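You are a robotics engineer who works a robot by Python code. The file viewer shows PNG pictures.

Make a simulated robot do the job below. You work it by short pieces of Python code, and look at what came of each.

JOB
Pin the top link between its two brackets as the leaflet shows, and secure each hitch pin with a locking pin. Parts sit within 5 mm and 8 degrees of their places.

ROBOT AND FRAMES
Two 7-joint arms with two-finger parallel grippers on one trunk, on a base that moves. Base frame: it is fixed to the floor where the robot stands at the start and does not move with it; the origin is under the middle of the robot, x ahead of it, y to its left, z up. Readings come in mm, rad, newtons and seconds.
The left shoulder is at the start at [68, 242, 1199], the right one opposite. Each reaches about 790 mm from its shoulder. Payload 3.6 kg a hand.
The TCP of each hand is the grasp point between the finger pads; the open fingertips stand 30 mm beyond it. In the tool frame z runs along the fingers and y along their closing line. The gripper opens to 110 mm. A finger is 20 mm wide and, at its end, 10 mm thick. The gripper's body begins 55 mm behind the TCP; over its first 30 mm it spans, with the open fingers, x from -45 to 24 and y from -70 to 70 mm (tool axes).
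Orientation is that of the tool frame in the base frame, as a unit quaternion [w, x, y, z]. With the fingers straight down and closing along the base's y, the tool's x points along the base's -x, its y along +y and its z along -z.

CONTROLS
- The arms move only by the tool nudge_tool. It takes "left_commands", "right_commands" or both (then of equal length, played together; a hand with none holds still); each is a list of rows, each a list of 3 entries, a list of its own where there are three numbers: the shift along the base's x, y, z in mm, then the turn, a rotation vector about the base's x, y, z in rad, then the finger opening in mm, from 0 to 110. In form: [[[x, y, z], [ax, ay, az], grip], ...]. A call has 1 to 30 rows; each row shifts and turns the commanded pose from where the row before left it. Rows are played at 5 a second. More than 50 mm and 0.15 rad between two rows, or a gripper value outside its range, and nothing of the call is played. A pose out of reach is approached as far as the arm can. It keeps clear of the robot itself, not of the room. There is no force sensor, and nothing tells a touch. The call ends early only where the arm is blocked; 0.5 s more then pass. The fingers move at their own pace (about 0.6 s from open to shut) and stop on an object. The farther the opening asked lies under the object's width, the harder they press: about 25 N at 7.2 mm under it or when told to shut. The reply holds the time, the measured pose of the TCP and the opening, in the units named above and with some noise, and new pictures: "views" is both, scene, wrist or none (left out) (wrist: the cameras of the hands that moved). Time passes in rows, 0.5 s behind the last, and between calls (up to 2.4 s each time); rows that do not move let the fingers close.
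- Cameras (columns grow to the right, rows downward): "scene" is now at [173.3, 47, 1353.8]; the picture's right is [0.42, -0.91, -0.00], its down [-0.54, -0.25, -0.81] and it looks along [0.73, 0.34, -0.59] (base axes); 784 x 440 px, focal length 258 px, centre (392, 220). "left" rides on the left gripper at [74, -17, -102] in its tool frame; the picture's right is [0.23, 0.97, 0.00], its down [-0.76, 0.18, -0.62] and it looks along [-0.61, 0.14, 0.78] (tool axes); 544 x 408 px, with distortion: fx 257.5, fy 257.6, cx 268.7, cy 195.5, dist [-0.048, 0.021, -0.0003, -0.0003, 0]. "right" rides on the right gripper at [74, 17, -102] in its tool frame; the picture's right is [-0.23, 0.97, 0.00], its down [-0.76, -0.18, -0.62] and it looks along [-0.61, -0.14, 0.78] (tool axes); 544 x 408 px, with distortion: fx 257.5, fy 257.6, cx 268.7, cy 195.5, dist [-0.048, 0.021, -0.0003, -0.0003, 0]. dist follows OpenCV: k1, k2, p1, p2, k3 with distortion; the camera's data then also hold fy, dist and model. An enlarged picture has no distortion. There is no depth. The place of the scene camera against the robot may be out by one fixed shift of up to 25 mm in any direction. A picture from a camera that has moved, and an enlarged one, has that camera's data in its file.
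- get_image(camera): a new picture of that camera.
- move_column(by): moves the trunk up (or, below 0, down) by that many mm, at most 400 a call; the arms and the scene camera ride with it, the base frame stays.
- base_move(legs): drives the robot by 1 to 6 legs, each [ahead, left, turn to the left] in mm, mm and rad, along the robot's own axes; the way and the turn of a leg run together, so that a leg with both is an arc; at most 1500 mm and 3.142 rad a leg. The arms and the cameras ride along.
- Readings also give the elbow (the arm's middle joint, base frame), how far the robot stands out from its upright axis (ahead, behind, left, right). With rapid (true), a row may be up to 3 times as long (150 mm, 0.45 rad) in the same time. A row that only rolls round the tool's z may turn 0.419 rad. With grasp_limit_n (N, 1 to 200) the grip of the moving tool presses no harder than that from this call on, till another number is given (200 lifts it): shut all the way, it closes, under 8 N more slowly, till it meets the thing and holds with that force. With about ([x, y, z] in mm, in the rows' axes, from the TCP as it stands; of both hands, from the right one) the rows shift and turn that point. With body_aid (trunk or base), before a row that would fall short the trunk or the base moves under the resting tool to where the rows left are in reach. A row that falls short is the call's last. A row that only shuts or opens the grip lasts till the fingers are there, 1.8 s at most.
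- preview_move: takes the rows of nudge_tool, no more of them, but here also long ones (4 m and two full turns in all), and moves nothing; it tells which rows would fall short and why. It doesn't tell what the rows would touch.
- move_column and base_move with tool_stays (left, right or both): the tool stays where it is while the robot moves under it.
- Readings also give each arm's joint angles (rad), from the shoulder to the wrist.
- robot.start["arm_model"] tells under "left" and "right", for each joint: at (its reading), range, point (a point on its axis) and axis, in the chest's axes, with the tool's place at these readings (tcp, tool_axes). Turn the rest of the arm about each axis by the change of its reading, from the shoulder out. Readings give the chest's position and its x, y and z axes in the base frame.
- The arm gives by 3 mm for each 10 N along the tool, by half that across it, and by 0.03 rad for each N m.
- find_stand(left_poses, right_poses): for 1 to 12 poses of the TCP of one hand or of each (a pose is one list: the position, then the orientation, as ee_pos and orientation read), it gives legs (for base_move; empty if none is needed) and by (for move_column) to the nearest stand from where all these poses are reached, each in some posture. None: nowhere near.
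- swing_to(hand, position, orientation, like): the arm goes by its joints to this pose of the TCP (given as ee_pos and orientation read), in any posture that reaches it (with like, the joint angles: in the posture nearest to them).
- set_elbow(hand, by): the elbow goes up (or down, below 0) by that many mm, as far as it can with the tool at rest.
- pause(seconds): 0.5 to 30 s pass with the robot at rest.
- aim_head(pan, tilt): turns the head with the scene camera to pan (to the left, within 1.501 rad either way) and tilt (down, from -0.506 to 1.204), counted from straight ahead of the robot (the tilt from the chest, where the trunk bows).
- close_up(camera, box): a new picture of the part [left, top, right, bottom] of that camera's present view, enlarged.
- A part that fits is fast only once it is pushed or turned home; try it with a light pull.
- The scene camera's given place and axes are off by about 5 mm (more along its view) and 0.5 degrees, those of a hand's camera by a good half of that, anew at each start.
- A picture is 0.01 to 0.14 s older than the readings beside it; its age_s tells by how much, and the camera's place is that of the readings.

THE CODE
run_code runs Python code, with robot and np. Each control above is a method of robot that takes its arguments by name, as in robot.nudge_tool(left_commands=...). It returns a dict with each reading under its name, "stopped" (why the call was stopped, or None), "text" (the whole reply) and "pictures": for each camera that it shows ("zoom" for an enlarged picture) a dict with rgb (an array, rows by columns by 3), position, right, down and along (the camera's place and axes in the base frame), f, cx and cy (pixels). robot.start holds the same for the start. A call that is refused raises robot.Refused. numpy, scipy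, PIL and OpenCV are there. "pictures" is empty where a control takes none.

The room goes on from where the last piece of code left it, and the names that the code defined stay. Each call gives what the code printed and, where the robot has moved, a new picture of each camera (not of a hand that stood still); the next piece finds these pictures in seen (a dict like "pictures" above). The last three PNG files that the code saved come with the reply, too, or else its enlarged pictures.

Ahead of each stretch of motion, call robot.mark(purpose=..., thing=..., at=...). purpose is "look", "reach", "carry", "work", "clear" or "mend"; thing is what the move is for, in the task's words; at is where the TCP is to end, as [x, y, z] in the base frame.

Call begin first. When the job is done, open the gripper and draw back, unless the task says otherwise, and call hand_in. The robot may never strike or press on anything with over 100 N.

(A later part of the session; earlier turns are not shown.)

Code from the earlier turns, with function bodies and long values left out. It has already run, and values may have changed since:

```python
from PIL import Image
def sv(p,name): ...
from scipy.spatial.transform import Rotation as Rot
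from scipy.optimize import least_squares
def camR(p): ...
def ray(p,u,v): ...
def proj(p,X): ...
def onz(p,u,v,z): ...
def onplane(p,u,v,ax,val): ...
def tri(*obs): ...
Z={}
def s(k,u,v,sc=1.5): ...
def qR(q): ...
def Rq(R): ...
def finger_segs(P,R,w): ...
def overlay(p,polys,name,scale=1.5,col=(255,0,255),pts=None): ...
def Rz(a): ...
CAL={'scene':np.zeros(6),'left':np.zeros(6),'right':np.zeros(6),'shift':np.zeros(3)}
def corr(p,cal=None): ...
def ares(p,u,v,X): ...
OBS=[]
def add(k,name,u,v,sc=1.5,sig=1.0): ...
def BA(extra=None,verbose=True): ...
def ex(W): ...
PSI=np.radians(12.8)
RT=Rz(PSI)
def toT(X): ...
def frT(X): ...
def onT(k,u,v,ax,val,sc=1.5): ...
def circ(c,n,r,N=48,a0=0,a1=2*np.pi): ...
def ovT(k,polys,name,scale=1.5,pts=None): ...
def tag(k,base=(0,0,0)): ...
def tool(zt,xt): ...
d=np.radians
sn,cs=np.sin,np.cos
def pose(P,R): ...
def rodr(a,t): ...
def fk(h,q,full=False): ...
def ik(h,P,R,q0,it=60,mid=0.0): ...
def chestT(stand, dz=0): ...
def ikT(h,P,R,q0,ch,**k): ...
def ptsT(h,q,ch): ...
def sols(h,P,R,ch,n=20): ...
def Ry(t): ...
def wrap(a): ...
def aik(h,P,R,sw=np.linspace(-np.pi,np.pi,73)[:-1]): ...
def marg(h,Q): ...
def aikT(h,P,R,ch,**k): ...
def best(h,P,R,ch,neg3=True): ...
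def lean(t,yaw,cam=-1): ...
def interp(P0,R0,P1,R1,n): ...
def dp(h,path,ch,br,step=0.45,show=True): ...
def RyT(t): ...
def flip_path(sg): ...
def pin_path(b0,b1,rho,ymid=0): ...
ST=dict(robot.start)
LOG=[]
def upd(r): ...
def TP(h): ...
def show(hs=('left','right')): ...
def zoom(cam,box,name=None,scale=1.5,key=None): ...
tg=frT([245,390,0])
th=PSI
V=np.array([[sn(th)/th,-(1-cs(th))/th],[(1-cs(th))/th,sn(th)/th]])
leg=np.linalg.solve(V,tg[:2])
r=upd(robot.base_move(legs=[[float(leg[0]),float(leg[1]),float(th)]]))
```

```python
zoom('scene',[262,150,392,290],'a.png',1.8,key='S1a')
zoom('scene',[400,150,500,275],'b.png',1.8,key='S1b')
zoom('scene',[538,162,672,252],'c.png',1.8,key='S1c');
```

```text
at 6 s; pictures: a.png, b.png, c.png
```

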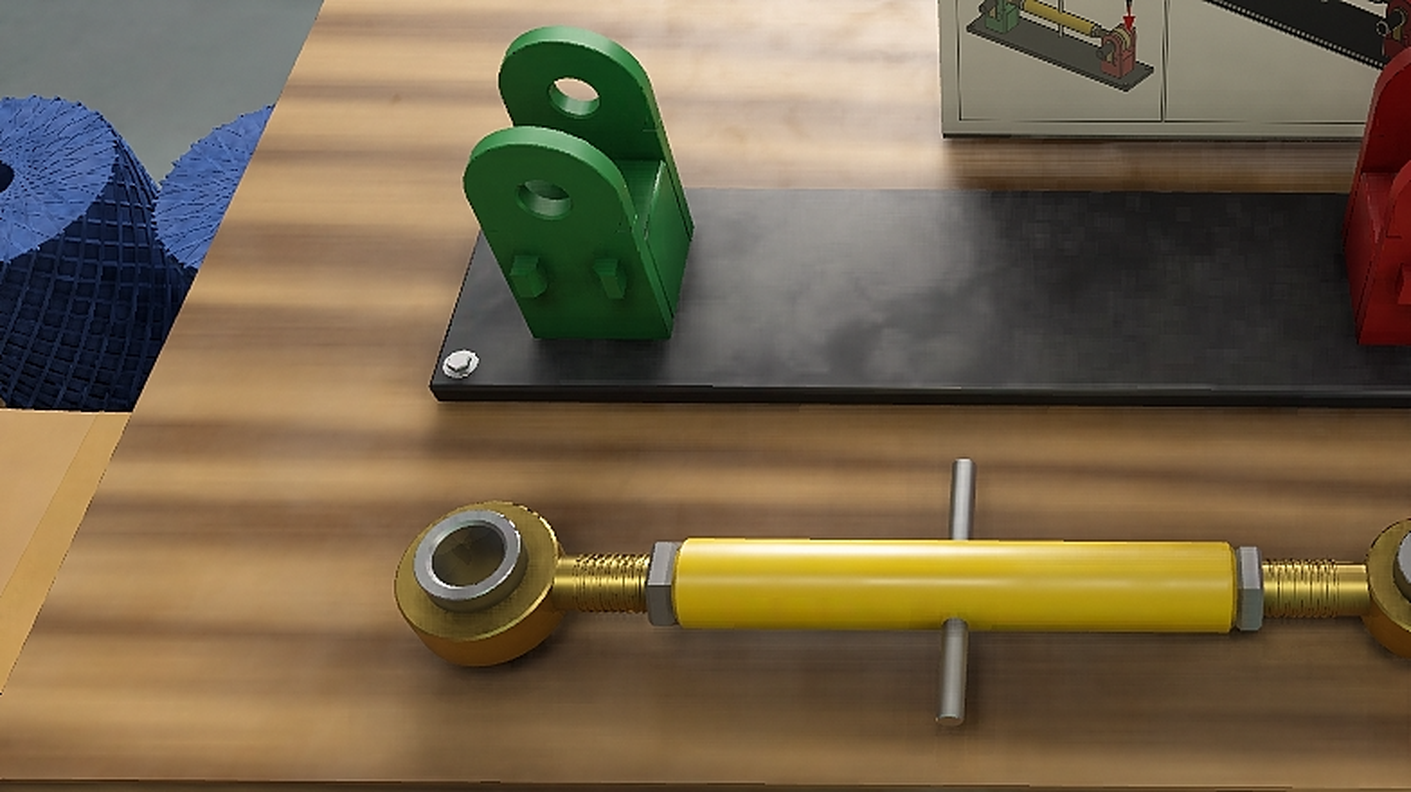

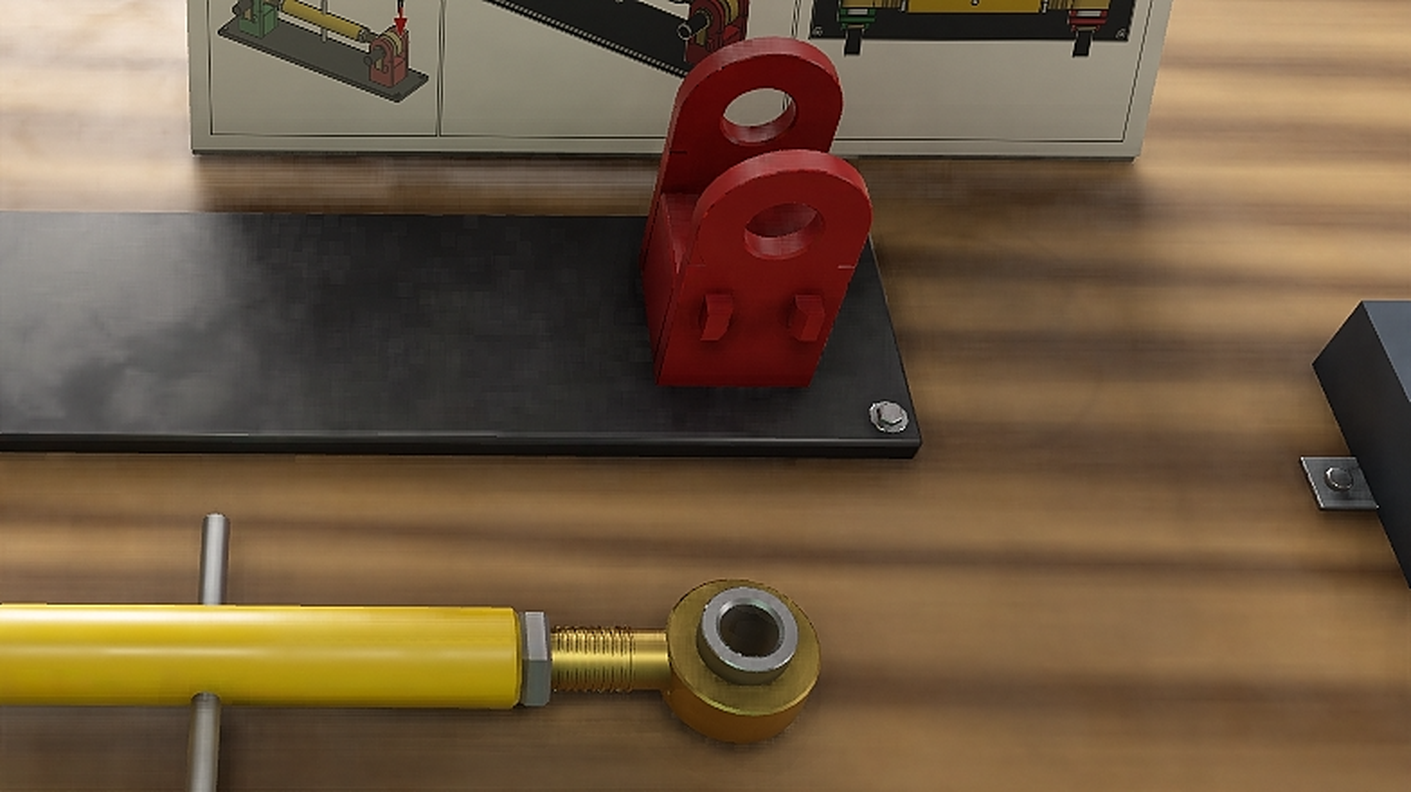

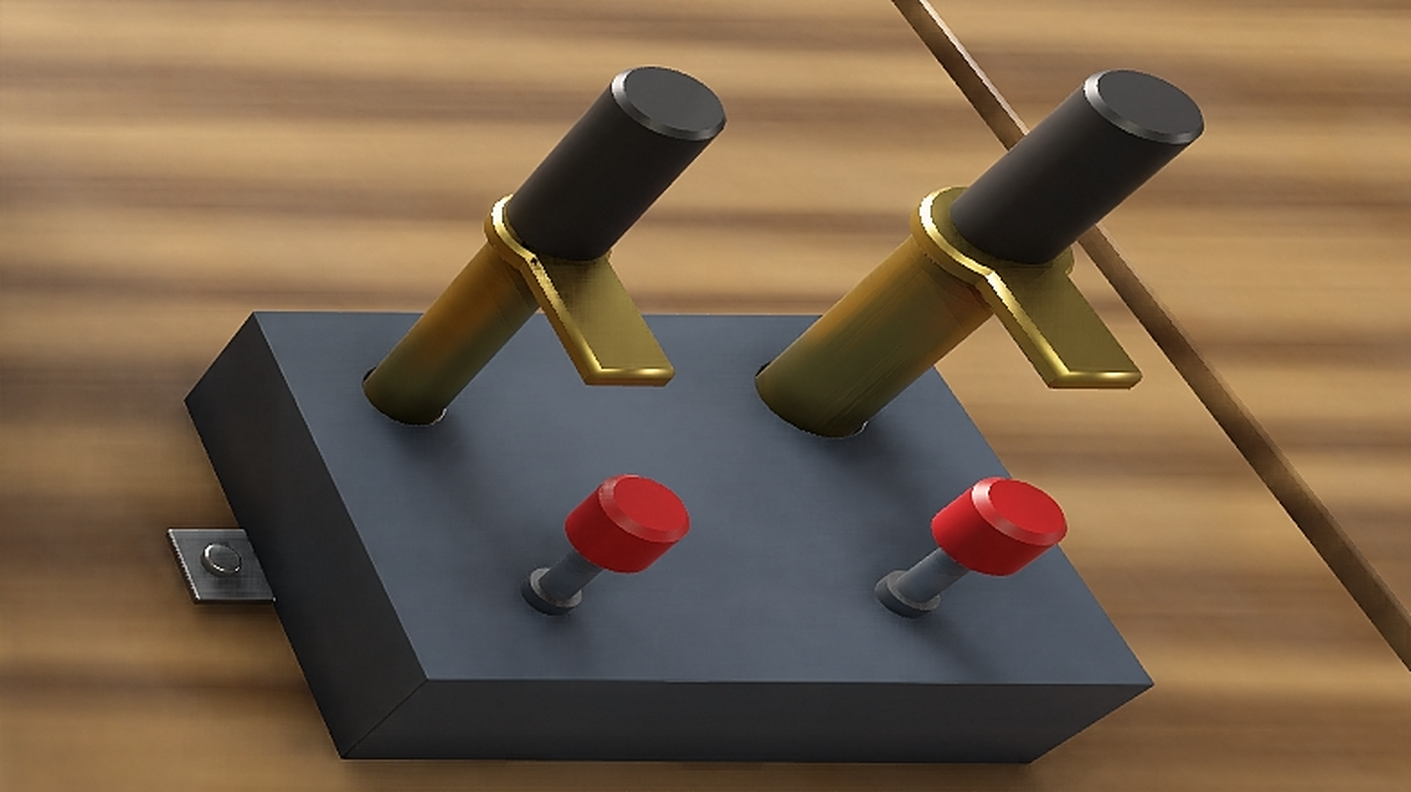

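```python
zoom('right',[150,45,300,185],'a.png',2.2,key='R1a')
zoom('right',[280,0,440,145],'b.png',2.2,key='R1b')
zoom('right',[5,100,135,200],'c.png',2.2,key='R1c');
zoom('left',[60,0,260,165],None,2.2,key='L1a');
```

```text
at 6 s; pictures: a.png, b.png, c.png
```

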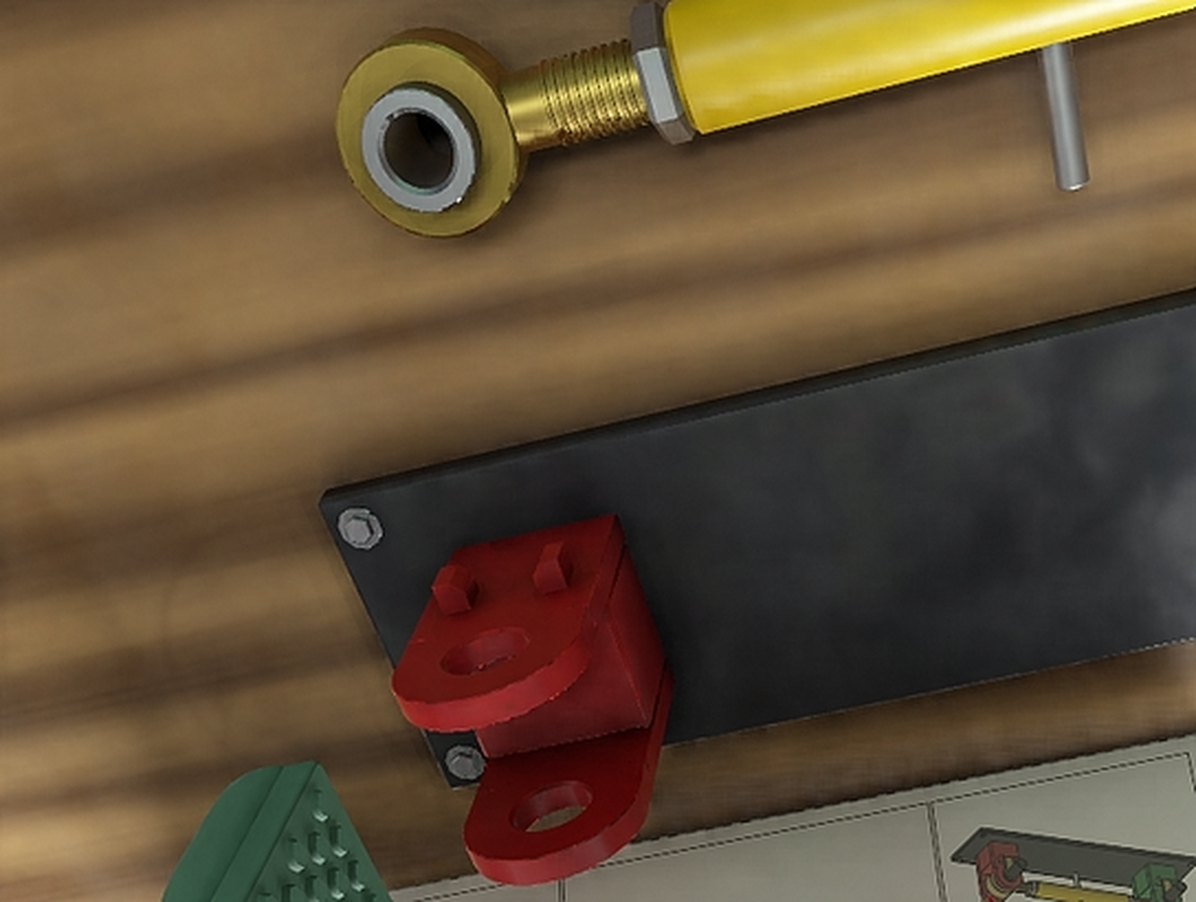

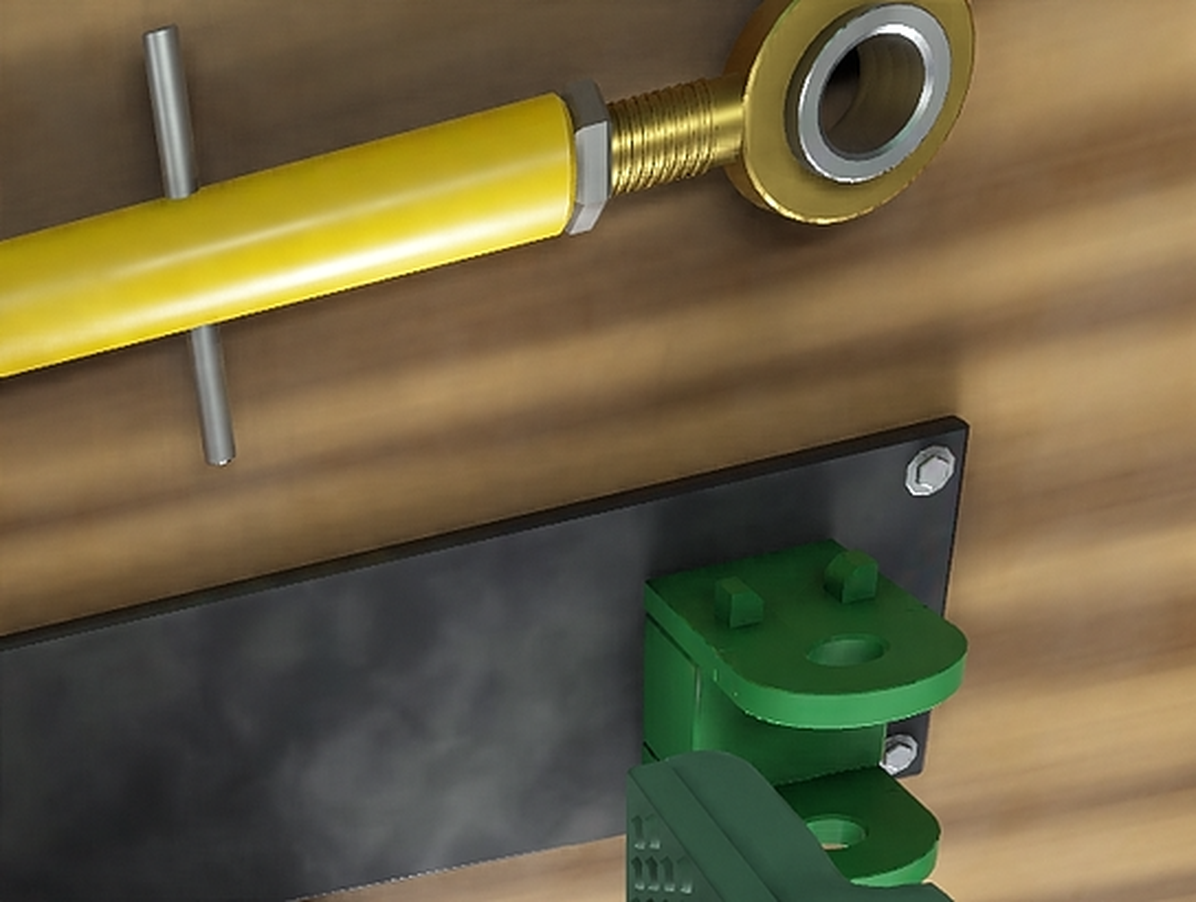

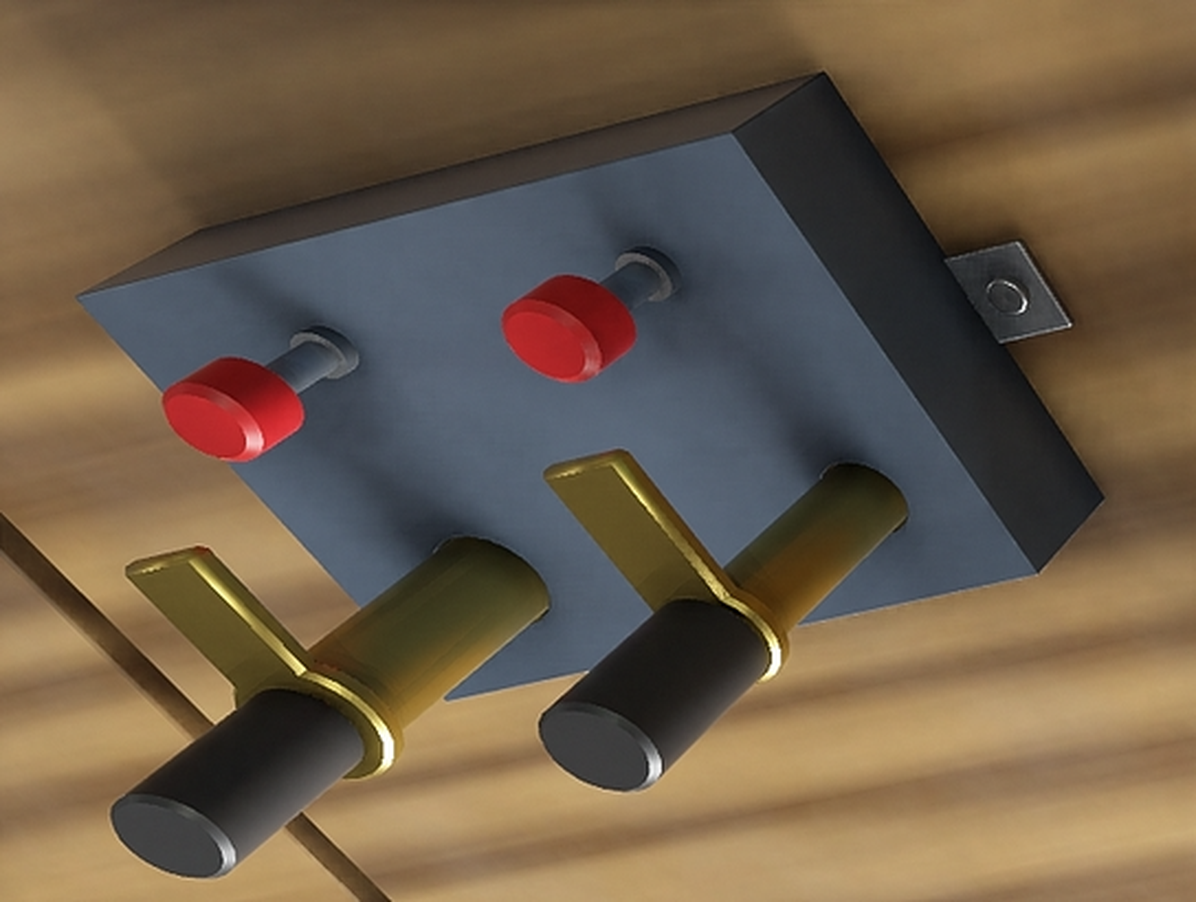

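```python
def addm(k,sc,sig=0.7,**kw):
    for n,(u,v) in kw.items(): add(k,n,u,v,sc,sig)
addm('S1a',1.8,large=(468,555),boltL=(459,361),ghole=(544,199),ghole2=(574,96),tommy=(949,720),gbl=(533,337),gbr=(671,339))
addm('S1b',1.8,small=(749,629),boltR=(889,413),rhole=(785,231),rhole2=(759,115),redbl=(659,386),redbr=(808,387))
addm('S1c',1.8,st1=(427,680),st2=(1154,685),st3=(254,312),sb1=(342,758),sb2=(1030,763),k1=(648,504),k2=(1024,506),p1=(671,99),p2=(1147,102))
addm('R1a',2.2,small=(419,149),boltR=(359,528),rhole=(485,652),rhole2=(552,806),redbl=(616,514),redbr=(455,550))
addm('R1b',2.2,large=(873,92),boltL=(934,470),ghole=(847,650),ghole2=(832,832),gbr=(646,581),gbl=(834,539),tommy=(161,31))
addm('R1c',2.2,st1=(732,133),st2=(77,297),st3=(1038,574),sb1=(823,72),sb2=(203,230),k1=(546,341),k2=(207,423),p1=(595,750),p2=(167,838))
addm('S0b',1.5,rhole=(558,207));addm('S0c',1.5,p1=(418,72),p2=(755,107));addm('S0a',1.5,ghole2=(550,86),gbl=(470,316),gbr=(589,331))
# per-view pose noise (group = first 2 chars of key)
VE={}
def corr(p,cal=None,ve=None):
    cal=cal or CAL
    e=cal[p['cam']]; R=camR(p).T
    pos=np.array(p['position'])+R@e[:3]
    if p['cam']=='scene': pos=pos+Rz(p['base'][2])@cal['shift']
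    R2=R@Rot.from_rotvec(e[3:]).as_matrix()
    if ve is not None: pos=pos+ve[:3];R2=Rot.from_rotvec(ve[3:]).as_matrix()@R2
    q=dict(p); q['position']=pos; q['right'],q['down'],q['along']=R2.T
    return q
import re
def grp(k): return re.match(r'[SLR]\d+',k).group(0)
def BA(extra=None,verbose=True,sp=0.4,sr=0.001):
    names=sorted({o[3] for o in OBS if isinstance(o[3],str)})
    names=[n for n in names if sum(o[3]==n for o in OBS)>=2]
    keys=sorted({o[0] for o in OBS});G=sorted({grp(k) for k in keys})
    X0=[tri(*[(corr(Z[o[0]]),o[1],o[2]) for o in OBS if o[3]==n])[0] for n in names]
    x0=np.r_[CAL['scene'],CAL['left'],CAL['right'],CAL['shift'],[22.5,25,46,-63,9.5,55,29.5],np.zeros(6*len(G)),np.ravel(X0)]
    loc=[]
    for k,u,v,n,sg in OBS: loc.append(camR(Z[k])@ray(Z[k],u,v)[1])
    def un(x):
        return {'scene':x[:6],'left':x[6:12],'right':x[12:18],'shift':x[18:21]},x[21:28],dict(zip(G,x[28:28+6*len(G)].reshape(-1,6))),dict(zip(names,x[28+6*len(G):].reshape(-1,3)))
    def f(x):
        cal,g,ve,W=un(x); cp={}
        for k in keys:
            q=corr(Z[k],cal,ve[grp(k)]);cp[k]=(q['position'],np.array([q['right'],q['down'],q['along']]))
        r=[]
        for (k,u,v,n,sg),l in zip(OBS,loc):
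            if isinstance(n,str):
                if n not in W: r+= [0,0]; continue
                X=W[n]
            else:
                P,R=Z[k]['tool'][n[1]]
                if n[0]=='scr': X=P+R@np.array([g[0],[-g[2],-g[1],g[1],g[2]][n[2]],g[3]])
                else: X=P+R@np.array([n[2][1]*g[4],n[2][0]*g[5],g[6]])
            c=cp[k][1]@(X-cp[k][0]);c/=np.linalg.norm(c);r+=list((c-l)[:2]*1000/sg)
        r+=list(cal['scene']/np.array([4,4,7,.008,.008,.008]))+list(cal['shift']/12)
        for h in('left','right'): r+=list(cal[h]/np.array([2,2,3,.005,.005,.005]))
        for k in G: r+=list(ve[k]/np.array([sp]*3+[sr]*3))
        r+=[(g[4]-9.5)/1,(g[5]-55)/0.7,(g[6]-29.5)/1.5]
        if extra: r+=extra(W)
        return np.array(r)
    sol=least_squares(f,x0,x_scale='jac',loss='soft_l1',f_scale=1.5)
    cal,g,ve,W=un(sol.x); CAL.update({k:v.copy() for k,v in cal.items()});VE.update(ve)
    if verbose:
        for k,v in cal.items(): print(k,v[:3],np.degrees(v[3:]))
        for k,v in ve.items(): print(' ',k,v[:3],v[3:]*1000)
        print('g',g,'cost',sol.cost,'n',len(OBS))
        for o,e in zip(OBS,sol.fun[:2*len(OBS)].reshape(-1,2)):
            if np.hypot(*e)>2: print('  res',o[0],o[3],e)
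    return W
def ex(W): return [(W['boltR'][2]-W['boltL'][2])/.3,(W['st1'][2]-W['st2'][2])/.3,(W['st1'][2]-W['st3'][2])/.3,(W['k1'][2]-W['k2'][2])/.3,(W['ghole'][2]-W['rhole'][2])/.3,(W['ghole'][2]-W['ghole2'][2])/.3,(W['rhole2'][2]-W['rhole'][2])/.3]
W=BA(ex)
for k,v in W.items(): print(k,toT(v))
```

```text
scene [1.08 0.12 3.11] [ 0.01  0.18 -0.29]
left [-1.82 -0.25 -1.19] [ 0.04 -0.05  0.31]
right [-2.   -1.18 -2.96] [-0.05 -0.01 -0.01]
shift [ 2.99 -5.59 -4.72] []
  L0 [-0.01 -0.07  0.01] [ 0.08  0.04 -0.16]
  R0 [-0.08  0.03 -0.04] [ 0.04 -0.1  -0.17]
  R1 [ 0.02 -0.08  0.05] [-0.08  0.06  0.17]
  S0 [0.01 0.   0.  ] [ 0.03  0.23 -0.01]
  S1 [-0.   -0.01 -0.01] [-0.15 -0.24  0.08]
g [ 22.57  25.06  45.76 -63.25   9.38  55.45  29.67] cost 26.865216562567166 n 106
boltL [763.45 649.24 892.64]
boltR [763.69 173.53 892.6 ]
gbl [778.8  621.54 890.23]
gbr [778.48 561.41 890.72]
ghole [778.26 591.12 978.57]
ghole2 [835.57 591.55 978.59]
k1 [706.71 -48.08 957.88]
k2 [ 706.99 -137.88  957.88]
large [652.15 607.93 922.31]
p1 [ 772.4   -38.71 1027.  ]
p2 [ 772.11 -148.05 1027.55]
redbl [778.52 260.88 891.05]
redbr [779.02 201.84 890.54]
rhole [778.73 231.01 978.5 ]
rhole2 [835.88 231.79 978.54]
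sb1 [682.61  -9.12 878.97]
sb2 [ 682.67 -187.64  878.98]
small [652.87 249.15 921.77]
st1 [682.71  -8.78 917.97]
st2 [ 682.94 -188.    917.99]
st3 [801.87  -8.78 917.93]
tommy [599.   428.99 899.36]
at 6 s; pictures: none, as the robot has not moved
```

```python
def CH(): return toT(np.array(ST['chest position'])),RT.T@np.array(ST['chest axes']).T
def raydist(k,u,v,P,D,sc):
    o,dd=ray(corr(Z[k]),(u+.5)/sc-.5,(v+.5)/sc-.5);o=toT(o);dd=toT(dd);n=np.cross(dd,D);n/=np.linalg.norm(n);return (o-P)@n
print('barrel',[raydist('S1b',300,v,np.array([652.6,400,900.6]),[0,1,0],1.8) for v in (605,707)],[raydist('S1a',800,v,np.array([652.4,400,900.6]),[0,1,0],1.8) for v in (539,629)])
print('tommy',onT('S1b',216,516,2,900.6,1.8),onT('S1b',201,560,2,900.6,1.8),onT('S1b',227,560,2,900.6,1.8))
print('handle',[raydist('S1c',u,v,np.array([772.1,-148,1000]),[0,0,1],1.8) for u,v in ((1020,143),(1140,188))],'shank',[raydist('S1c',u,v,np.array([772.1,-148,1000]),[0,0,1],1.8) for u,v in ((830,311),(930,367))],[raydist('S1c',u,v,np.array([772.4,-38.7,1000]),[0,0,1],1.8) for u,v in ((425,313),(490,360))])
ch=CH()
for h in('left','right'):
    p,r_=fk(h,ST[h+'_joint angles']);print(h,ch[1]@p+ch[0],TP(h)[0])
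Rv=tool([0,0,-1],[1,0,0])
Q,E,Ew=aikT('right',[772,-148,1140],Rv,ch);k=(Q[:,5]<0)&(marg('right',Q)>0.1)
for q,e in zip(Q[k],Ew[k]): print(q,e)
```

```text
barrel [np.float64(17.503977520116337), np.float64(-16.900555176359905)] [np.float64(17.40249614810153), np.float64(-16.58817458937243)]
tommy [709.44 429.08 900.6 ] [690.81 433.46 900.6 ] [690.9  424.26 900.6 ]
handle [np.float64(-11.484151890829732), np.float64(12.143770531935122)] shank [np.float64(-12.28935539512518), np.float64(12.504026904506715)] [np.float64(-9.359244532440629), np.float64(9.407390238951749)]
left [ 659.24  735.3  1280.97] [ 659.87  735.59 1280.5 ]
right [ 657.91  384.13 1319.25] [ 657.76  383.71 1318.9 ]
[ 1.38  0.28  0.76  0.92  0.45 -2.75 -2.83] [ 585.95   45.36 1221.48]
[ 1.64  0.13  1.34  0.92 -0.66 -2.18  2.87] [ 601.97   81.47 1282.97]
[ 1.67  0.13  1.41  0.92 -0.77 -2.12  2.83] [ 602.11   83.26 1292.12]
[ 1.71  0.12  1.49  0.92 -0.88 -2.05  2.79] [ 601.82   84.37 1301.37]
[ 1.75  0.12  1.56  0.92 -0.99 -2.    2.76] [ 601.09   84.8  1310.65]
[ 1.79  0.12  1.64  0.92 -1.1  -1.94  2.74] [ 599.94   84.53 1319.9 ]
[ 1.82  0.13  1.71  0.92 -1.21 -1.88  2.72] [ 598.37   83.58 1329.04]
[ 1.86  0.13  1.78  0.92 -1.31 -1.83  2.7 ] [ 596.39   81.94 1338.  ]
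[ 1.9   0.14  1.86  0.92 -1.41 -1.78  2.69] [ 594.01   79.64 1346.71]
[ 1.93  0.15  1.93  0.92 -1.51 -1.73  2.69] [ 591.27   76.68 1355.12]
[ 1.97  0.17  2.    0.92 -1.62 -1.68  2.69] [ 588.17   73.1  1363.14]
[ 2.    0.18  2.08  0.92 -1.72 -1.64  2.69] [ 584.74   68.92 1370.73]
[ 2.03  0.2   2.15  0.92 -1.82 -1.6   2.7 ] [ 581.01   64.16 1377.83]
[ 2.07  0.23  2.22  0.92 -1.91 -1.56  2.71] [ 577.     58.87 1384.38]
[ 2.1   0.25  2.29  0.92 -2.01 -1.52  2.73] [ 572.75   53.09 1390.32]
[ 2.12  0.27  2.37  0.92 -2.11 -1.49  2.75] [ 568.28   46.86 1395.63]
[ 2.15  0.3   2.44  0.92 -2.21 -1.47  2.78] [ 563.64   40.23 1400.25]
[ 2.12  0.92 -2.36  0.92  2.57 -1.73 -2.74] [ 490.78  -84.02 1354.62]
[ 2.07  0.94 -2.24  0.92  2.51 -1.78 -2.71] [ 489.35  -87.75 1346.19]
[ 2.02  0.96 -2.12  0.92  2.46 -1.83 -2.67] [ 488.34  -90.85 1337.46]
[ 1.96  0.98 -1.99  0.92  2.41 -1.89 -2.63] [ 487.76  -93.3  1328.49]
[ 1.9   0.99 -1.86  0.92  2.36 -1.94 -2.6 ] [ 487.62  -95.1  1319.34]
[ 1.83  1.   -1.73  0.92  2.31 -2.   -2.56] [ 487.91  -96.21 1310.09]
[ 1.76  1.   -1.59  0.92  2.26 -2.06 -2.53] [ 488.64  -96.63 1300.81]
[ 1.69  1.   -1.45  0.92  2.22 -2.12 -2.49] [ 489.79  -96.37 1291.56]
[ 1.63  0.99 -1.32  0.92  2.18 -2.18 -2.46] [ 491.36  -95.41 1282.42]
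[ 1.56  0.98 -1.18  0.92  2.14 -2.25 -2.43] [ 493.34  -93.78 1273.46]
[ 1.5   0.97 -1.05  0.92  2.11 -2.31 -2.4 ] [ 495.71  -91.47 1264.75]
[ 1.45  0.95 -0.93  0.92  2.07 -2.38 -2.36] [ 498.46  -88.52 1256.34]
[ 1.4   0.92 -0.81  0.92  2.04 -2.45 -2.33] [ 501.56  -84.94 1248.32]
[ 1.36  0.9  -0.7   0.92  2.01 -2.52 -2.3 ] [ 504.99  -80.75 1240.73]
[ 1.32  0.87 -0.6   0.92  1.98 -2.6  -2.26] [ 508.72  -76.   1233.63]
[ 1.29  0.83 -0.5   0.92  1.96 -2.67 -2.23] [ 512.73  -70.71 1227.08]
[ 1.27  0.8  -0.4   0.92  1.94 -2.76 -2.19] [ 516.98  -64.93 1221.13]
[-0.92  2.32  0.47  0.92  2.76 -1.6  -2.87] [ 497.48  -69.42 1377.41]
[-0.95  2.28  0.57  0.92  2.69 -1.64 -2.83] [ 494.86  -74.82 1370.29]
[-0.98  2.25  0.67  0.92  2.63 -1.68 -2.78] [ 492.62  -79.7  1362.67]
[-1.02  2.23  0.78  0.92  2.57 -1.73 -2.74] [ 490.78  -84.02 1354.62]
at 6 s; pictures: none, as the robot has not moved
```

```python
q0=np.array(ST['right_joint angles']);q1=np.array([1.76,1.0,-1.59,0.92,2.26,-2.06,-2.53])
Pa,Pb=TP('right')[0],np.array([772,-148,1140.])
for t in np.linspace(0,1,9):
    p,r_=fk('right',q0+(q1-q0)*t);p=ch[1]@p+ch[0];u=(Pb-Pa)/np.linalg.norm(Pb-Pa);print(p,(ch[1]@r_)[:,2],np.linalg.norm(np.cross(p-Pa,u)).round())
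CMD={}
def rows_from(h,path,grips,start=None):
    P,R=start if start is not None else CMD.get(h,TP(h));rows=[]
    for (P1,R1),g in zip(path,grips):
        rows.append([frT(np.array(P1)-P).tolist(),frT(Rot.from_matrix(R1@R.T).as_rotvec()).tolist(),float(g)]);P,R=np.array(P1,float),R1
    return rows
def seg(P0,R0,P1,R1,mm=45,rad=0.14,ease=False):
    n=max(1,int(np.ceil(max(np.linalg.norm(np.array(P1)-P0)/mm,np.linalg.norm(Rot.from_matrix(R1@R0.T).as_rotvec())/rad))))
    return interp(np.array(P0,float),R0,np.array(P1,float),R1,n)
tl=d(10);Rpick=Rz(d(0.1))@tool([sn(tl),0,-cs(tl)],[0,-1,0]);BAR=np.array([652.5,446.5,900.6]);Ppick=BAR-17*Rpick[:,2]
Ppre=Ppick-75*Rpick[:,2]
path=seg(*TP('left'),Ppre,Rpick)+seg(Ppre,Rpick,Ppick,Rpick)
print(len(path));print(robot.preview_move(left_commands=rows_from('left',path,[50]*len(path)))['text'])
```

```text
[ 657.91  384.13 1319.25] [-0.  0. -1.] 0.0
[ 683.53  430.87 1349.08] [-0.1   0.53 -0.84] 39.0
[ 743.51  444.36 1424.08] [ 0.02  0.92 -0.4 ] 130.0
[ 844.19  380.71 1497.24] [0.38 0.92 0.07] 258.0
[ 947.43  240.23 1506.07] [0.8  0.55 0.25] 349.0
[ 997.43   74.2  1429.09] [ 1.    0.05 -0.  ] 347.0
[ 967.57  -54.82 1304.75] [ 0.84 -0.25 -0.48] 254.0
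[ 878.21 -121.44 1195.94] [ 0.43 -0.23 -0.87] 121.0
[ 771.98 -148.04 1138.16] [-0.01 -0.01 -1.  ] 2.0
14
left hand would fall short: row 11, 12, 13, 14 (row 11: joint 3, 7 at its end (1 is at the shoulder); short by 35.0 mm and 0.14 rad; the last pose is in reach with the trunk moved by 50.0 mm; with body_aid the robot looks for a place from which the rows are in reach)
at 6 s; pictures: scene
```

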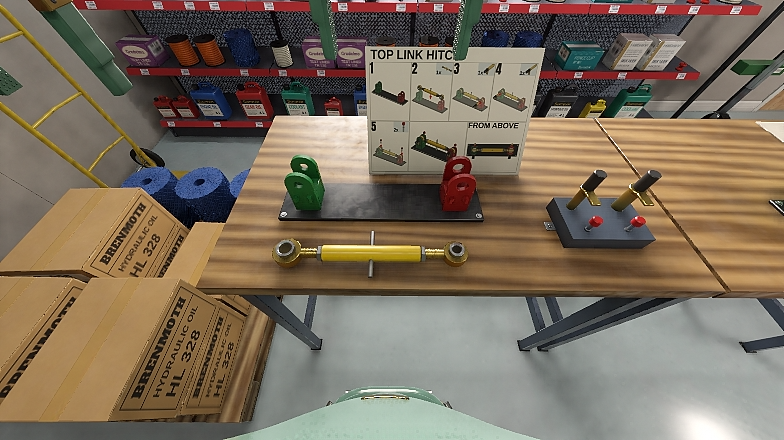

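```python
def swing(h,P,R,like=None):
    kw={} if like is None else {'like':[float(x) for x in like]}
    r=upd(robot.swing_to(hand=h,position=frT(P).tolist(),orientation=Rq(RT@R),**kw));CMD[h]=(np.array(P,float),R);return r
robot.mark(purpose='reach',thing='thick hitch pin',at=frT([772,-148,1015]).tolist())
try:
    r=swing('right',[772,-148,1140],Rv,q1);show()
except robot.Refused as e: print('refused',e)
```

```text
t 11.6 base [246.2  391.69] 0.15 chest [ 275.06  390.98 1277.2 ] tilt [0.0764, 0.0177, 0.9969]
left [ 660.37  735.99 1280.2 ] x [-1.0, -0.007, -0.004] z [0.004, -0.0, -1.0] grip 110.1 q [ 2.42  1.05 -1.94  1.77  2.8  -2.26  1.51] elbow [ 427.98  894.82 1394.2 ]
right [ 772.17 -148.15 1140.3 ] x [1.0, 0.001, 0.007] z [0.007, 0.005, -1.0] grip 109.9 q [ 1.73  1.   -1.51  0.92  2.24 -2.09 -2.51] elbow [ 486.43  -96.87 1295.7 ]
at 12 s; pictures: scene, right
```

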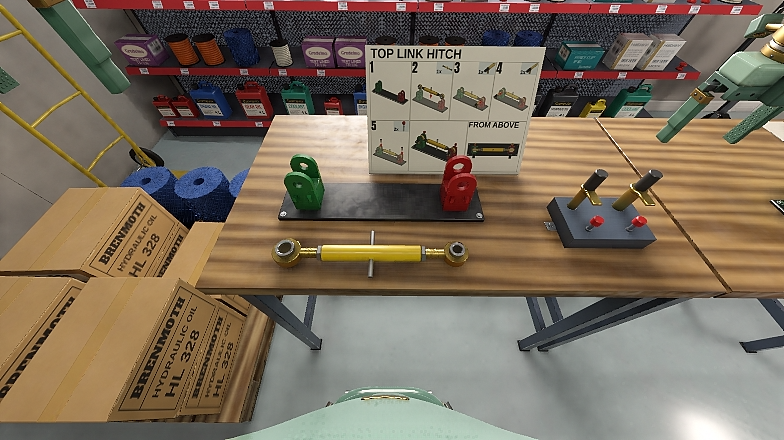

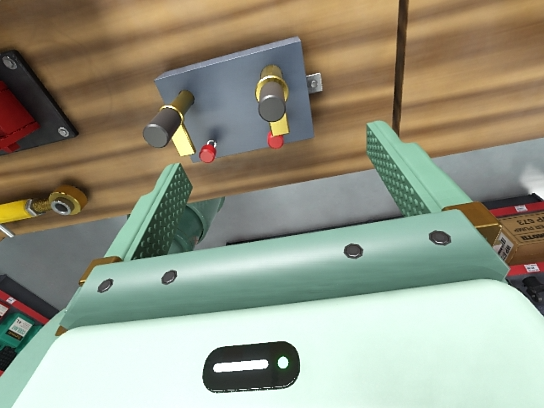

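```python
zoom('right',[130,30,330,180],'a.png',2.2,key='R2a');zoom('right',[0,40,130,240],None,2.2,key='R2b')
ch=CH();Ppre=Ppick-140*Rpick[:,2]
Q,E,Ew=aikT('left',Ppre,Rpick,ch);k=(Q[:,5]<0)&(marg('left',Q)>0.25)&(Q[:,2]<0)
for q,e in zip(Q[k],Ew[k]): print(q,e)
Q2,E,Ew2=aikT('left',Ppick,Rpick,ch);k2=(Q2[:,5]<0)&(marg('left',Q2)>0.25)&(Q2[:,2]<0);print()
for q,e in zip(Q2[k2],Ew2[k2]): print(q,e)
q0=np.array(ST['left_joint angles']);q1=Q[k][np.abs(Q[k][:,2]+1.7).argmin()]
for t in np.linspace(0,1,9):
    p,r_=fk('left',q0+(q1-q0)*t);p=ch[1]@p+ch[0];print(p,(ch[1]@r_)[:,2])
```

```text
[ 1.17  0.36 -1.19  2.08  2.06 -2.52 -2.21] [ 565.11  717.9  1145.68]
[ 1.24  0.38 -1.27  2.08  2.01 -2.38 -2.27] [ 571.39  724.52 1164.85]
[ 1.32  0.4  -1.35  2.08  1.98 -2.26 -2.32] [ 576.82  729.65 1184.73]
[ 1.39  0.41 -1.43  2.08  1.95 -2.14 -2.36] [ 581.36  733.26 1205.16]
[ 1.47  0.42 -1.51  2.08  1.93 -2.03 -2.4 ] [ 584.97  735.3  1225.98]
[ 1.55  0.42 -1.59  2.08  1.92 -1.92 -2.43] [ 587.63  735.78 1247.04]
[ 1.63  0.42 -1.67  2.08  1.9  -1.82 -2.47] [ 589.32  734.68 1268.18]
[ 1.71  0.41 -1.75  2.08  1.89 -1.72 -2.49] [ 590.02  732.02 1289.23]
[ 1.79  0.39 -1.83  2.08  1.89 -1.62 -2.52] [ 589.73  727.81 1310.04]
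[ 1.86  0.37 -1.9   2.08  1.89 -1.52 -2.55] [ 588.46  722.08 1330.45]
[ 1.94  0.35 -1.98  2.08  1.89 -1.42 -2.58] [ 586.2   714.89 1350.3 ]
[ 2.01  0.32 -2.05  2.08  1.89 -1.32 -2.61] [ 582.98  706.28 1369.44]
[ 2.07  0.28 -2.12  2.08  1.89 -1.23 -2.64] [ 578.83  696.32 1387.73]
[ 2.13  0.24 -2.18  2.08  1.9  -1.13 -2.67] [ 573.77  685.08 1405.02]
[ 2.19  0.2  -2.24  2.08  1.92 -1.04 -2.7 ] [ 567.84  672.66 1421.19]
[ 2.25  0.15 -2.3   2.08  1.93 -0.94 -2.74] [ 561.1   659.14 1436.11]

[ 0.83  0.34 -1.18  1.84  1.41 -2.15 -2.74] [ 507.54  711.1  1061.23]
[ 0.89  0.36 -1.26  1.84  1.43 -2.08 -2.73] [ 518.73  717.35 1075.55]
[ 0.96  0.38 -1.34  1.84  1.44 -2.01 -2.71] [ 529.53  722.18 1090.68]
[ 1.03  0.39 -1.42  1.84  1.45 -1.93 -2.7 ] [ 539.87  725.57 1106.51]
[ 1.11  0.4  -1.51  1.84  1.47 -1.86 -2.69] [ 549.67  727.47 1122.93]
[ 1.18  0.4  -1.59  1.84  1.48 -1.78 -2.68] [ 558.86  727.89 1139.8 ]
[ 1.25  0.39 -1.68  1.84  1.49 -1.7  -2.68] [ 567.35  726.82 1157.  ]
[ 1.32  0.38 -1.76  1.84  1.49 -1.62 -2.67] [ 575.1   724.26 1174.4 ]
[ 1.39  0.37 -1.84  1.84  1.5  -1.54 -2.66] [ 582.03  720.23 1191.86]
[ 1.46  0.35 -1.92  1.84  1.51 -1.46 -2.66] [ 588.1   714.77 1209.25]
[ 1.53  0.32 -2.    1.84  1.52 -1.38 -2.65] [ 593.26  707.91 1226.44]
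[ 1.59  0.29 -2.07  1.84  1.53 -1.3  -2.65] [ 597.48  699.71 1243.3 ]
[ 1.65  0.26 -2.15  1.84  1.53 -1.22 -2.65] [ 600.71  690.24 1259.7 ]
[ 1.7   0.22 -2.22  1.84  1.54 -1.14 -2.64] [ 602.94  679.56 1275.51]
[ 1.76  0.18 -2.28  1.84  1.55 -1.06 -2.64] [ 604.14  667.75 1290.62]
[ 658.74  735.33 1279.51] [ 0. -0. -1.]
[ 672.25  709.43 1253.36] [ 0.01  0.09 -1.  ]
[ 682.4   680.54 1224.92] [ 0.02  0.15 -0.99]
[ 688.27  648.48 1194.77] [ 0.05  0.2  -0.98]
[ 688.9   613.21 1163.69] [ 0.09  0.21 -0.97]
[ 683.44  574.88 1132.77] [ 0.12  0.2  -0.97]
[ 671.21  533.87 1103.33] [ 0.15  0.16 -0.98]
[ 651.84  490.76 1076.96] [ 0.17  0.09 -0.98]
[ 625.34  446.39 1055.42] [ 0.17  0.   -0.98]
at 12 s; pictures: a.png
```

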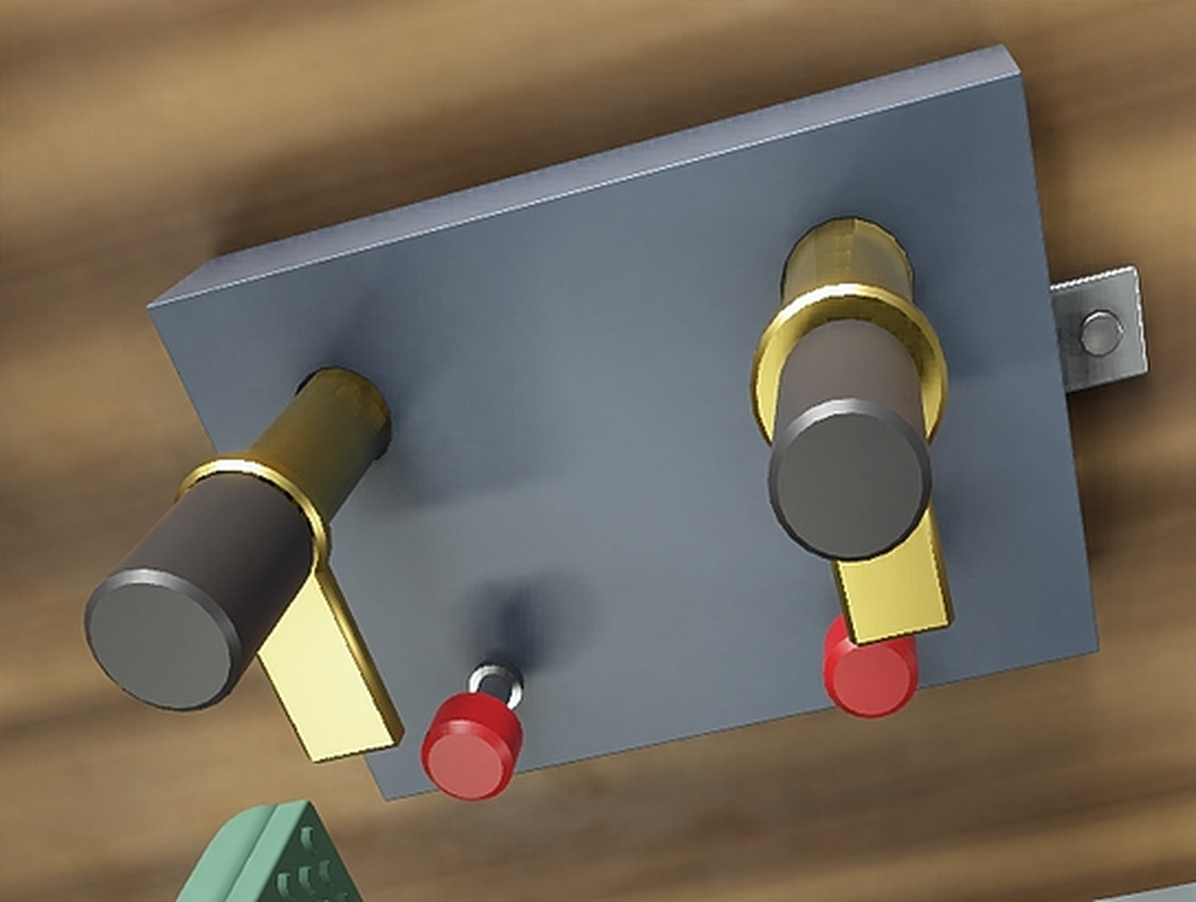

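```python
Ppre=Ppick-110*Rpick[:,2]
Q,E,Ew=aikT('left',Ppre,Rpick,ch);k=(Q[:,5]<0)&(marg('left',Q)>0.25)&(Q[:,2]<0);q1=Q[k][np.abs(Q[k][:,2]+1.55).argmin()];print(q1)
robot.mark(purpose='reach',thing='top link',at=frT(Ppick).tolist())
r=swing('left',Ppre,Rpick,q1);show()
zoom('left',[150,0,400,190],'a.png',2.2,key='L3a');zoom('scene',[280,130,480,290],'b.png',1.8,key='S3a');
```

```text
[ 1.42  0.42 -1.55  2.05  1.82 -1.96 -2.46]
t 15.9 base [246.2  391.69] 0.15 chest [ 274.35  391.04 1281.4 ] tilt [0.0746, 0.0173, 0.9971]
left [ 630.19  446.99 1025.6 ] x [-0.001, -1.0, -0.002] z [0.172, 0.002, -0.985] grip 110.1 q [ 1.41  0.42 -1.55  2.04  1.81 -1.96 -2.47] elbow [ 581.08  735.03 1214.  ]
right [ 772.   -148.42 1140.4 ] x [1.0, -0.001, 0.004] z [0.004, 0.004, -1.0] grip 109.9 q [ 1.72  1.   -1.51  0.92  2.24 -2.08 -2.52] elbow [ 487.25  -95.52 1296.3 ]
at 16 s; pictures: scene, left, a.png, b.png
```

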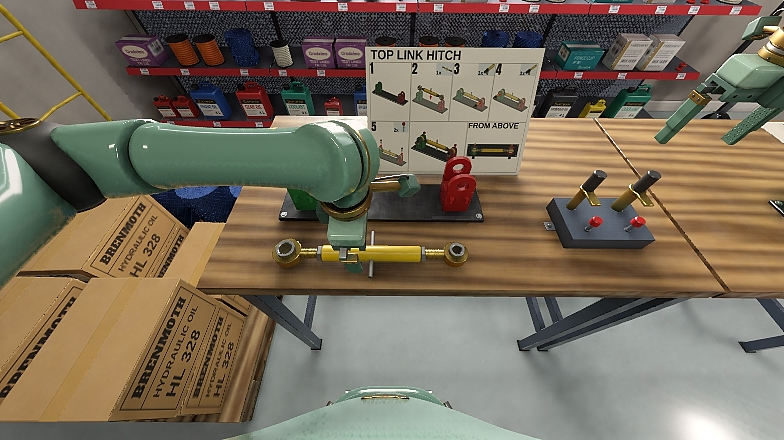

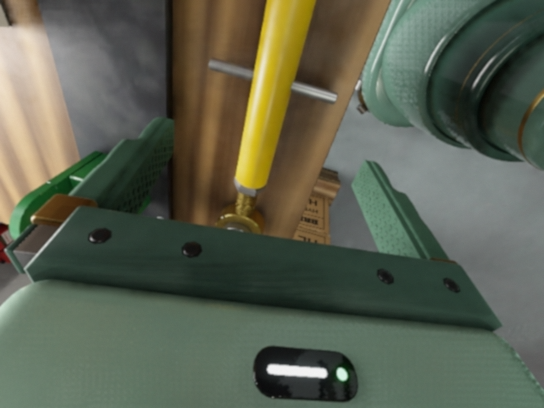

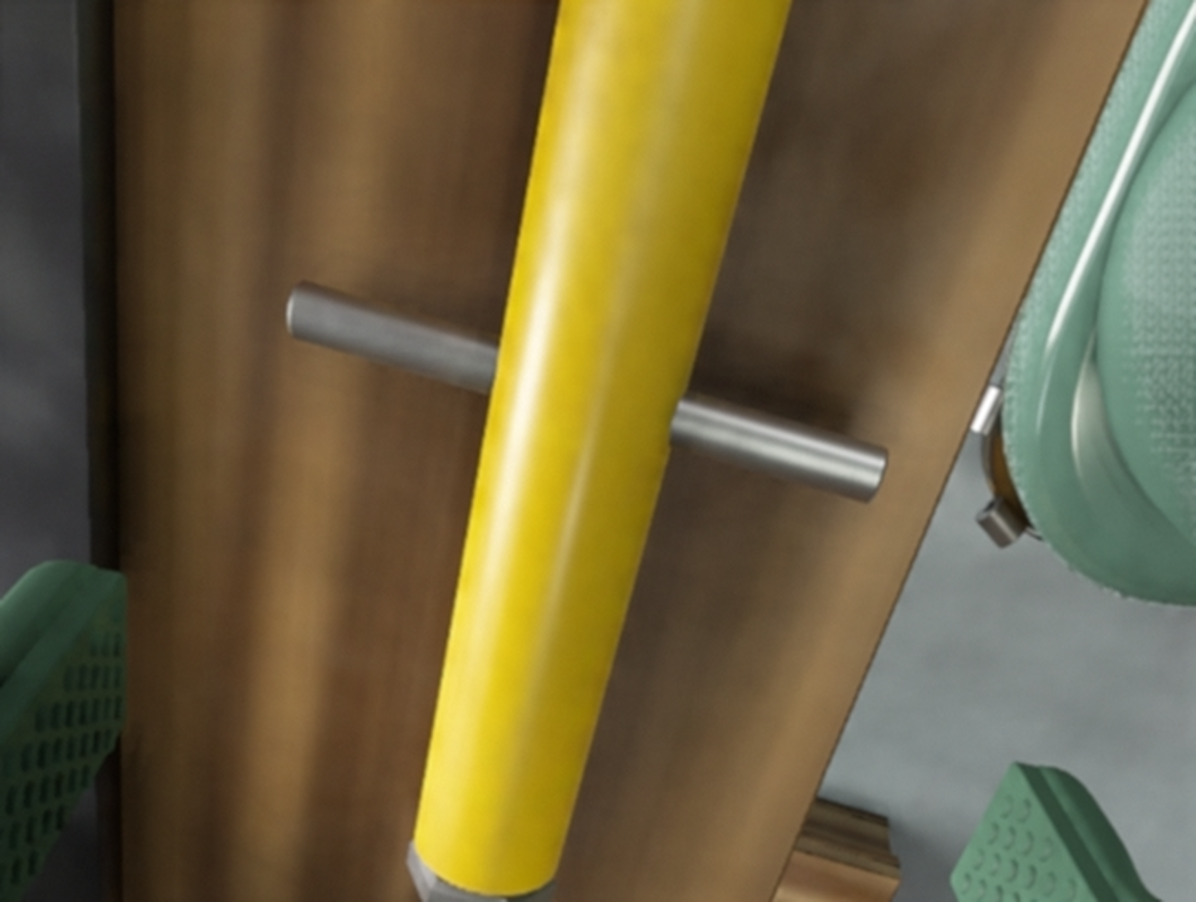

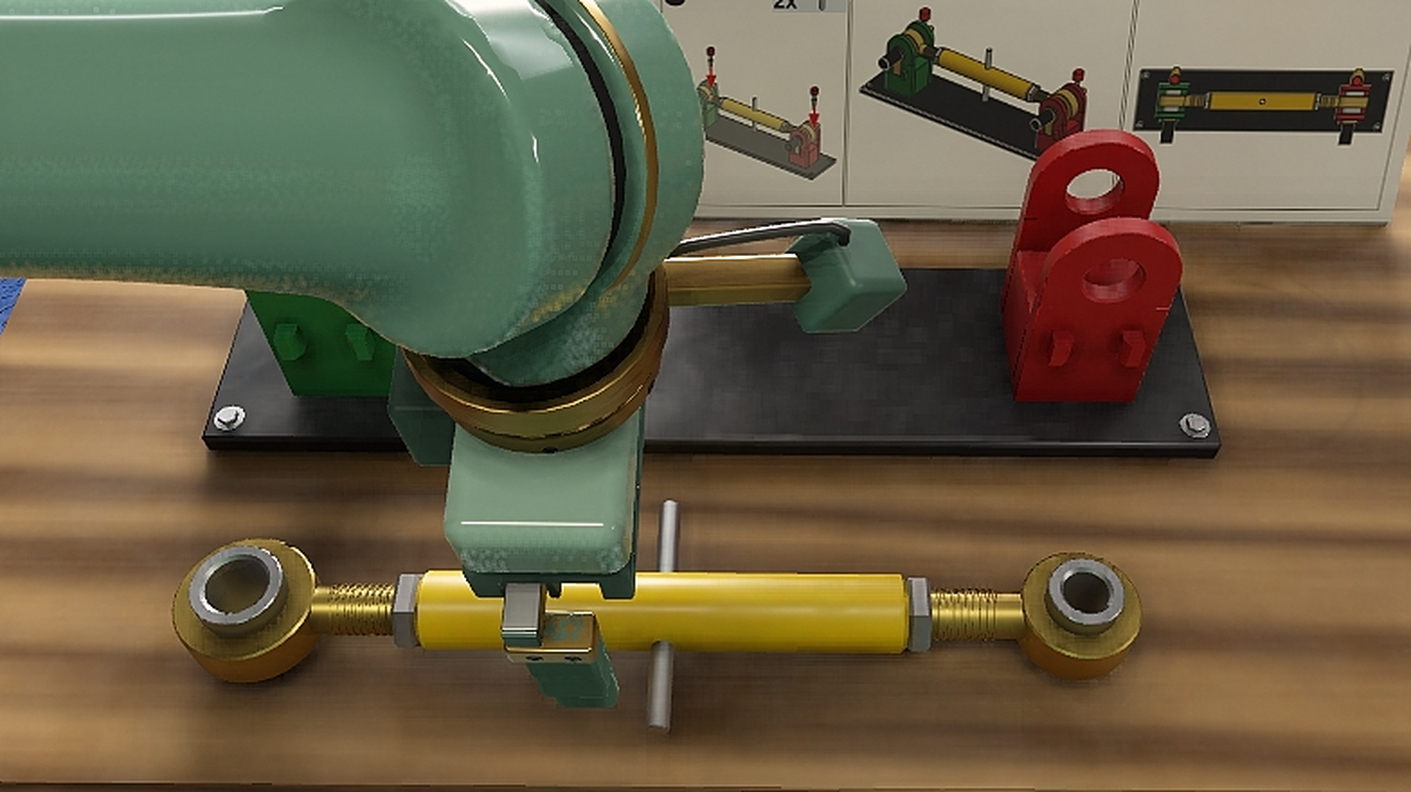

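```python
print(onT('L3a',291,308,2,900.6,2.2),onT('L3a',879,475,2,900.6,2.2))
addm('R2a',2.2,p1=(159,644),p2=(850,486),k1=(467,767),st3=(148,306),st1=(386,800),st2=(1098,650))
addm('L3a',2.2,1.5,tommy=(879,475),tommy2=(291,308));addm('S1b',1.8,tommy2=(216,516));addm('R1b',2.2,tommy2=(220,460))
W=BA(ex)
for k in('tommy','tommy2','p1','p2','k1','k2','rhole','ghole','small','large'): print(k,toT(W[k]))
HOLE={'r':np.array([778.6,231.3,978.5]),'g':np.array([778.4,591.3,978.5])}
LC=np.array([812.1,411.3,978.5])
# link frame -> after the flip
Rflip=Rot.from_rotvec(np.pi*np.array([1,0,-1])/np.sqrt(2)).as_matrix()
Rplace=Rflip@tool([sn(tl),0,-cs(tl)],[0,-1,0]);print(Rplace)
Pplace=LC+np.array([0,-18,0])-17*Rplace[:,2]
def flip_rows():
    p=seg(Ppick,Rpick,Ppick+[0,0,25],Rpick,13)+seg(Ppick+[0,0,25],Rpick,[665,442,1040],Rpick,40)
    n=26
    for t in np.linspace(0,1,n+1)[1:]:
        w=max(0,(t-0.6)/0.4); pit=d(25)*w*w
        p.append((np.array([665+60*t,442-40*t,1040+35*min(1,3*t)]),Ry(-pit)@Rpick@Rz(-np.pi*t)))
    p+=seg(*p[-1],Pplace+[0,0,75],Rplace,40,0.12)
    return p
fp=flip_rows();print(len(fp),max(np.linalg.norm(r_[1]) for r_ in rows_from('left',fp,[0]*len(fp),(Ppick,Rpick))))
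pv=[(Ppick,Rpick)]+fp[4::2]+[fp[-1],(Pplace,Rplace)]
print(robot.preview_move(left_commands=rows_from('left',pv,[50]*len(pv)))['text'])
```

```text
[710.47 430.22 900.6 ] [599.04 429.64 900.6 ]
scene [0.94 0.08 2.74] [ 0.07  0.2  -0.29]
left [-1.52 -0.4  -1.71] [-0.01 -0.03  0.34]
right [-2.03 -1.09 -3.67] [-0.09 -0.02  0.01]
shift [ 2.79 -5.52 -4.53] []
  L0 [ 0.14 -0.26  0.23] [-0.16 -0.27 -0.24]
  L3 [-0.11 -0.18 -0.25] [-0.35  0.19  0.03]
  R0 [-0.06 -0.   -0.08] [ 0.2  -0.24 -0.06]
  R1 [ 0.02 -0.04  0.23] [-0.13 -0.13  0.16]
  R2 [ 0.03  0.02 -0.12] [ 0.12 -0.26 -0.12]
  S0 [ 0.    0.02 -0.02] [-0.01  0.21  0.06]
  S1 [ 0.01 -0.03  0.02] [-0.13 -0.25 -0.  ]
g [ 22.89  25.07  45.77 -63.85   9.42  55.59  29.4 ] cost 32.61880340805921 n 116
  res L0a redbl [-1.9  -0.72]
tommy [598.74 428.93 901.03]
tommy2 [707.61 428.44 905.13]
p1 [ 772.1   -38.15 1028.46]
p2 [ 772.   -148.19 1028.52]
k1 [706.47 -48.23 958.88]
k2 [ 706.85 -137.85  958.88]
rhole [778.57 231.05 979.74]
ghole [778.17 590.94 979.82]
small [652.85 249.22 922.84]
large [652.21 607.79 923.46]
[[-0.    0.17  0.98]
 [ 1.    0.    0.  ]
 [-0.    0.98 -0.17]]
38 0.14483871882871097
every row is in reach
at 16 s; pictures: scene
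```

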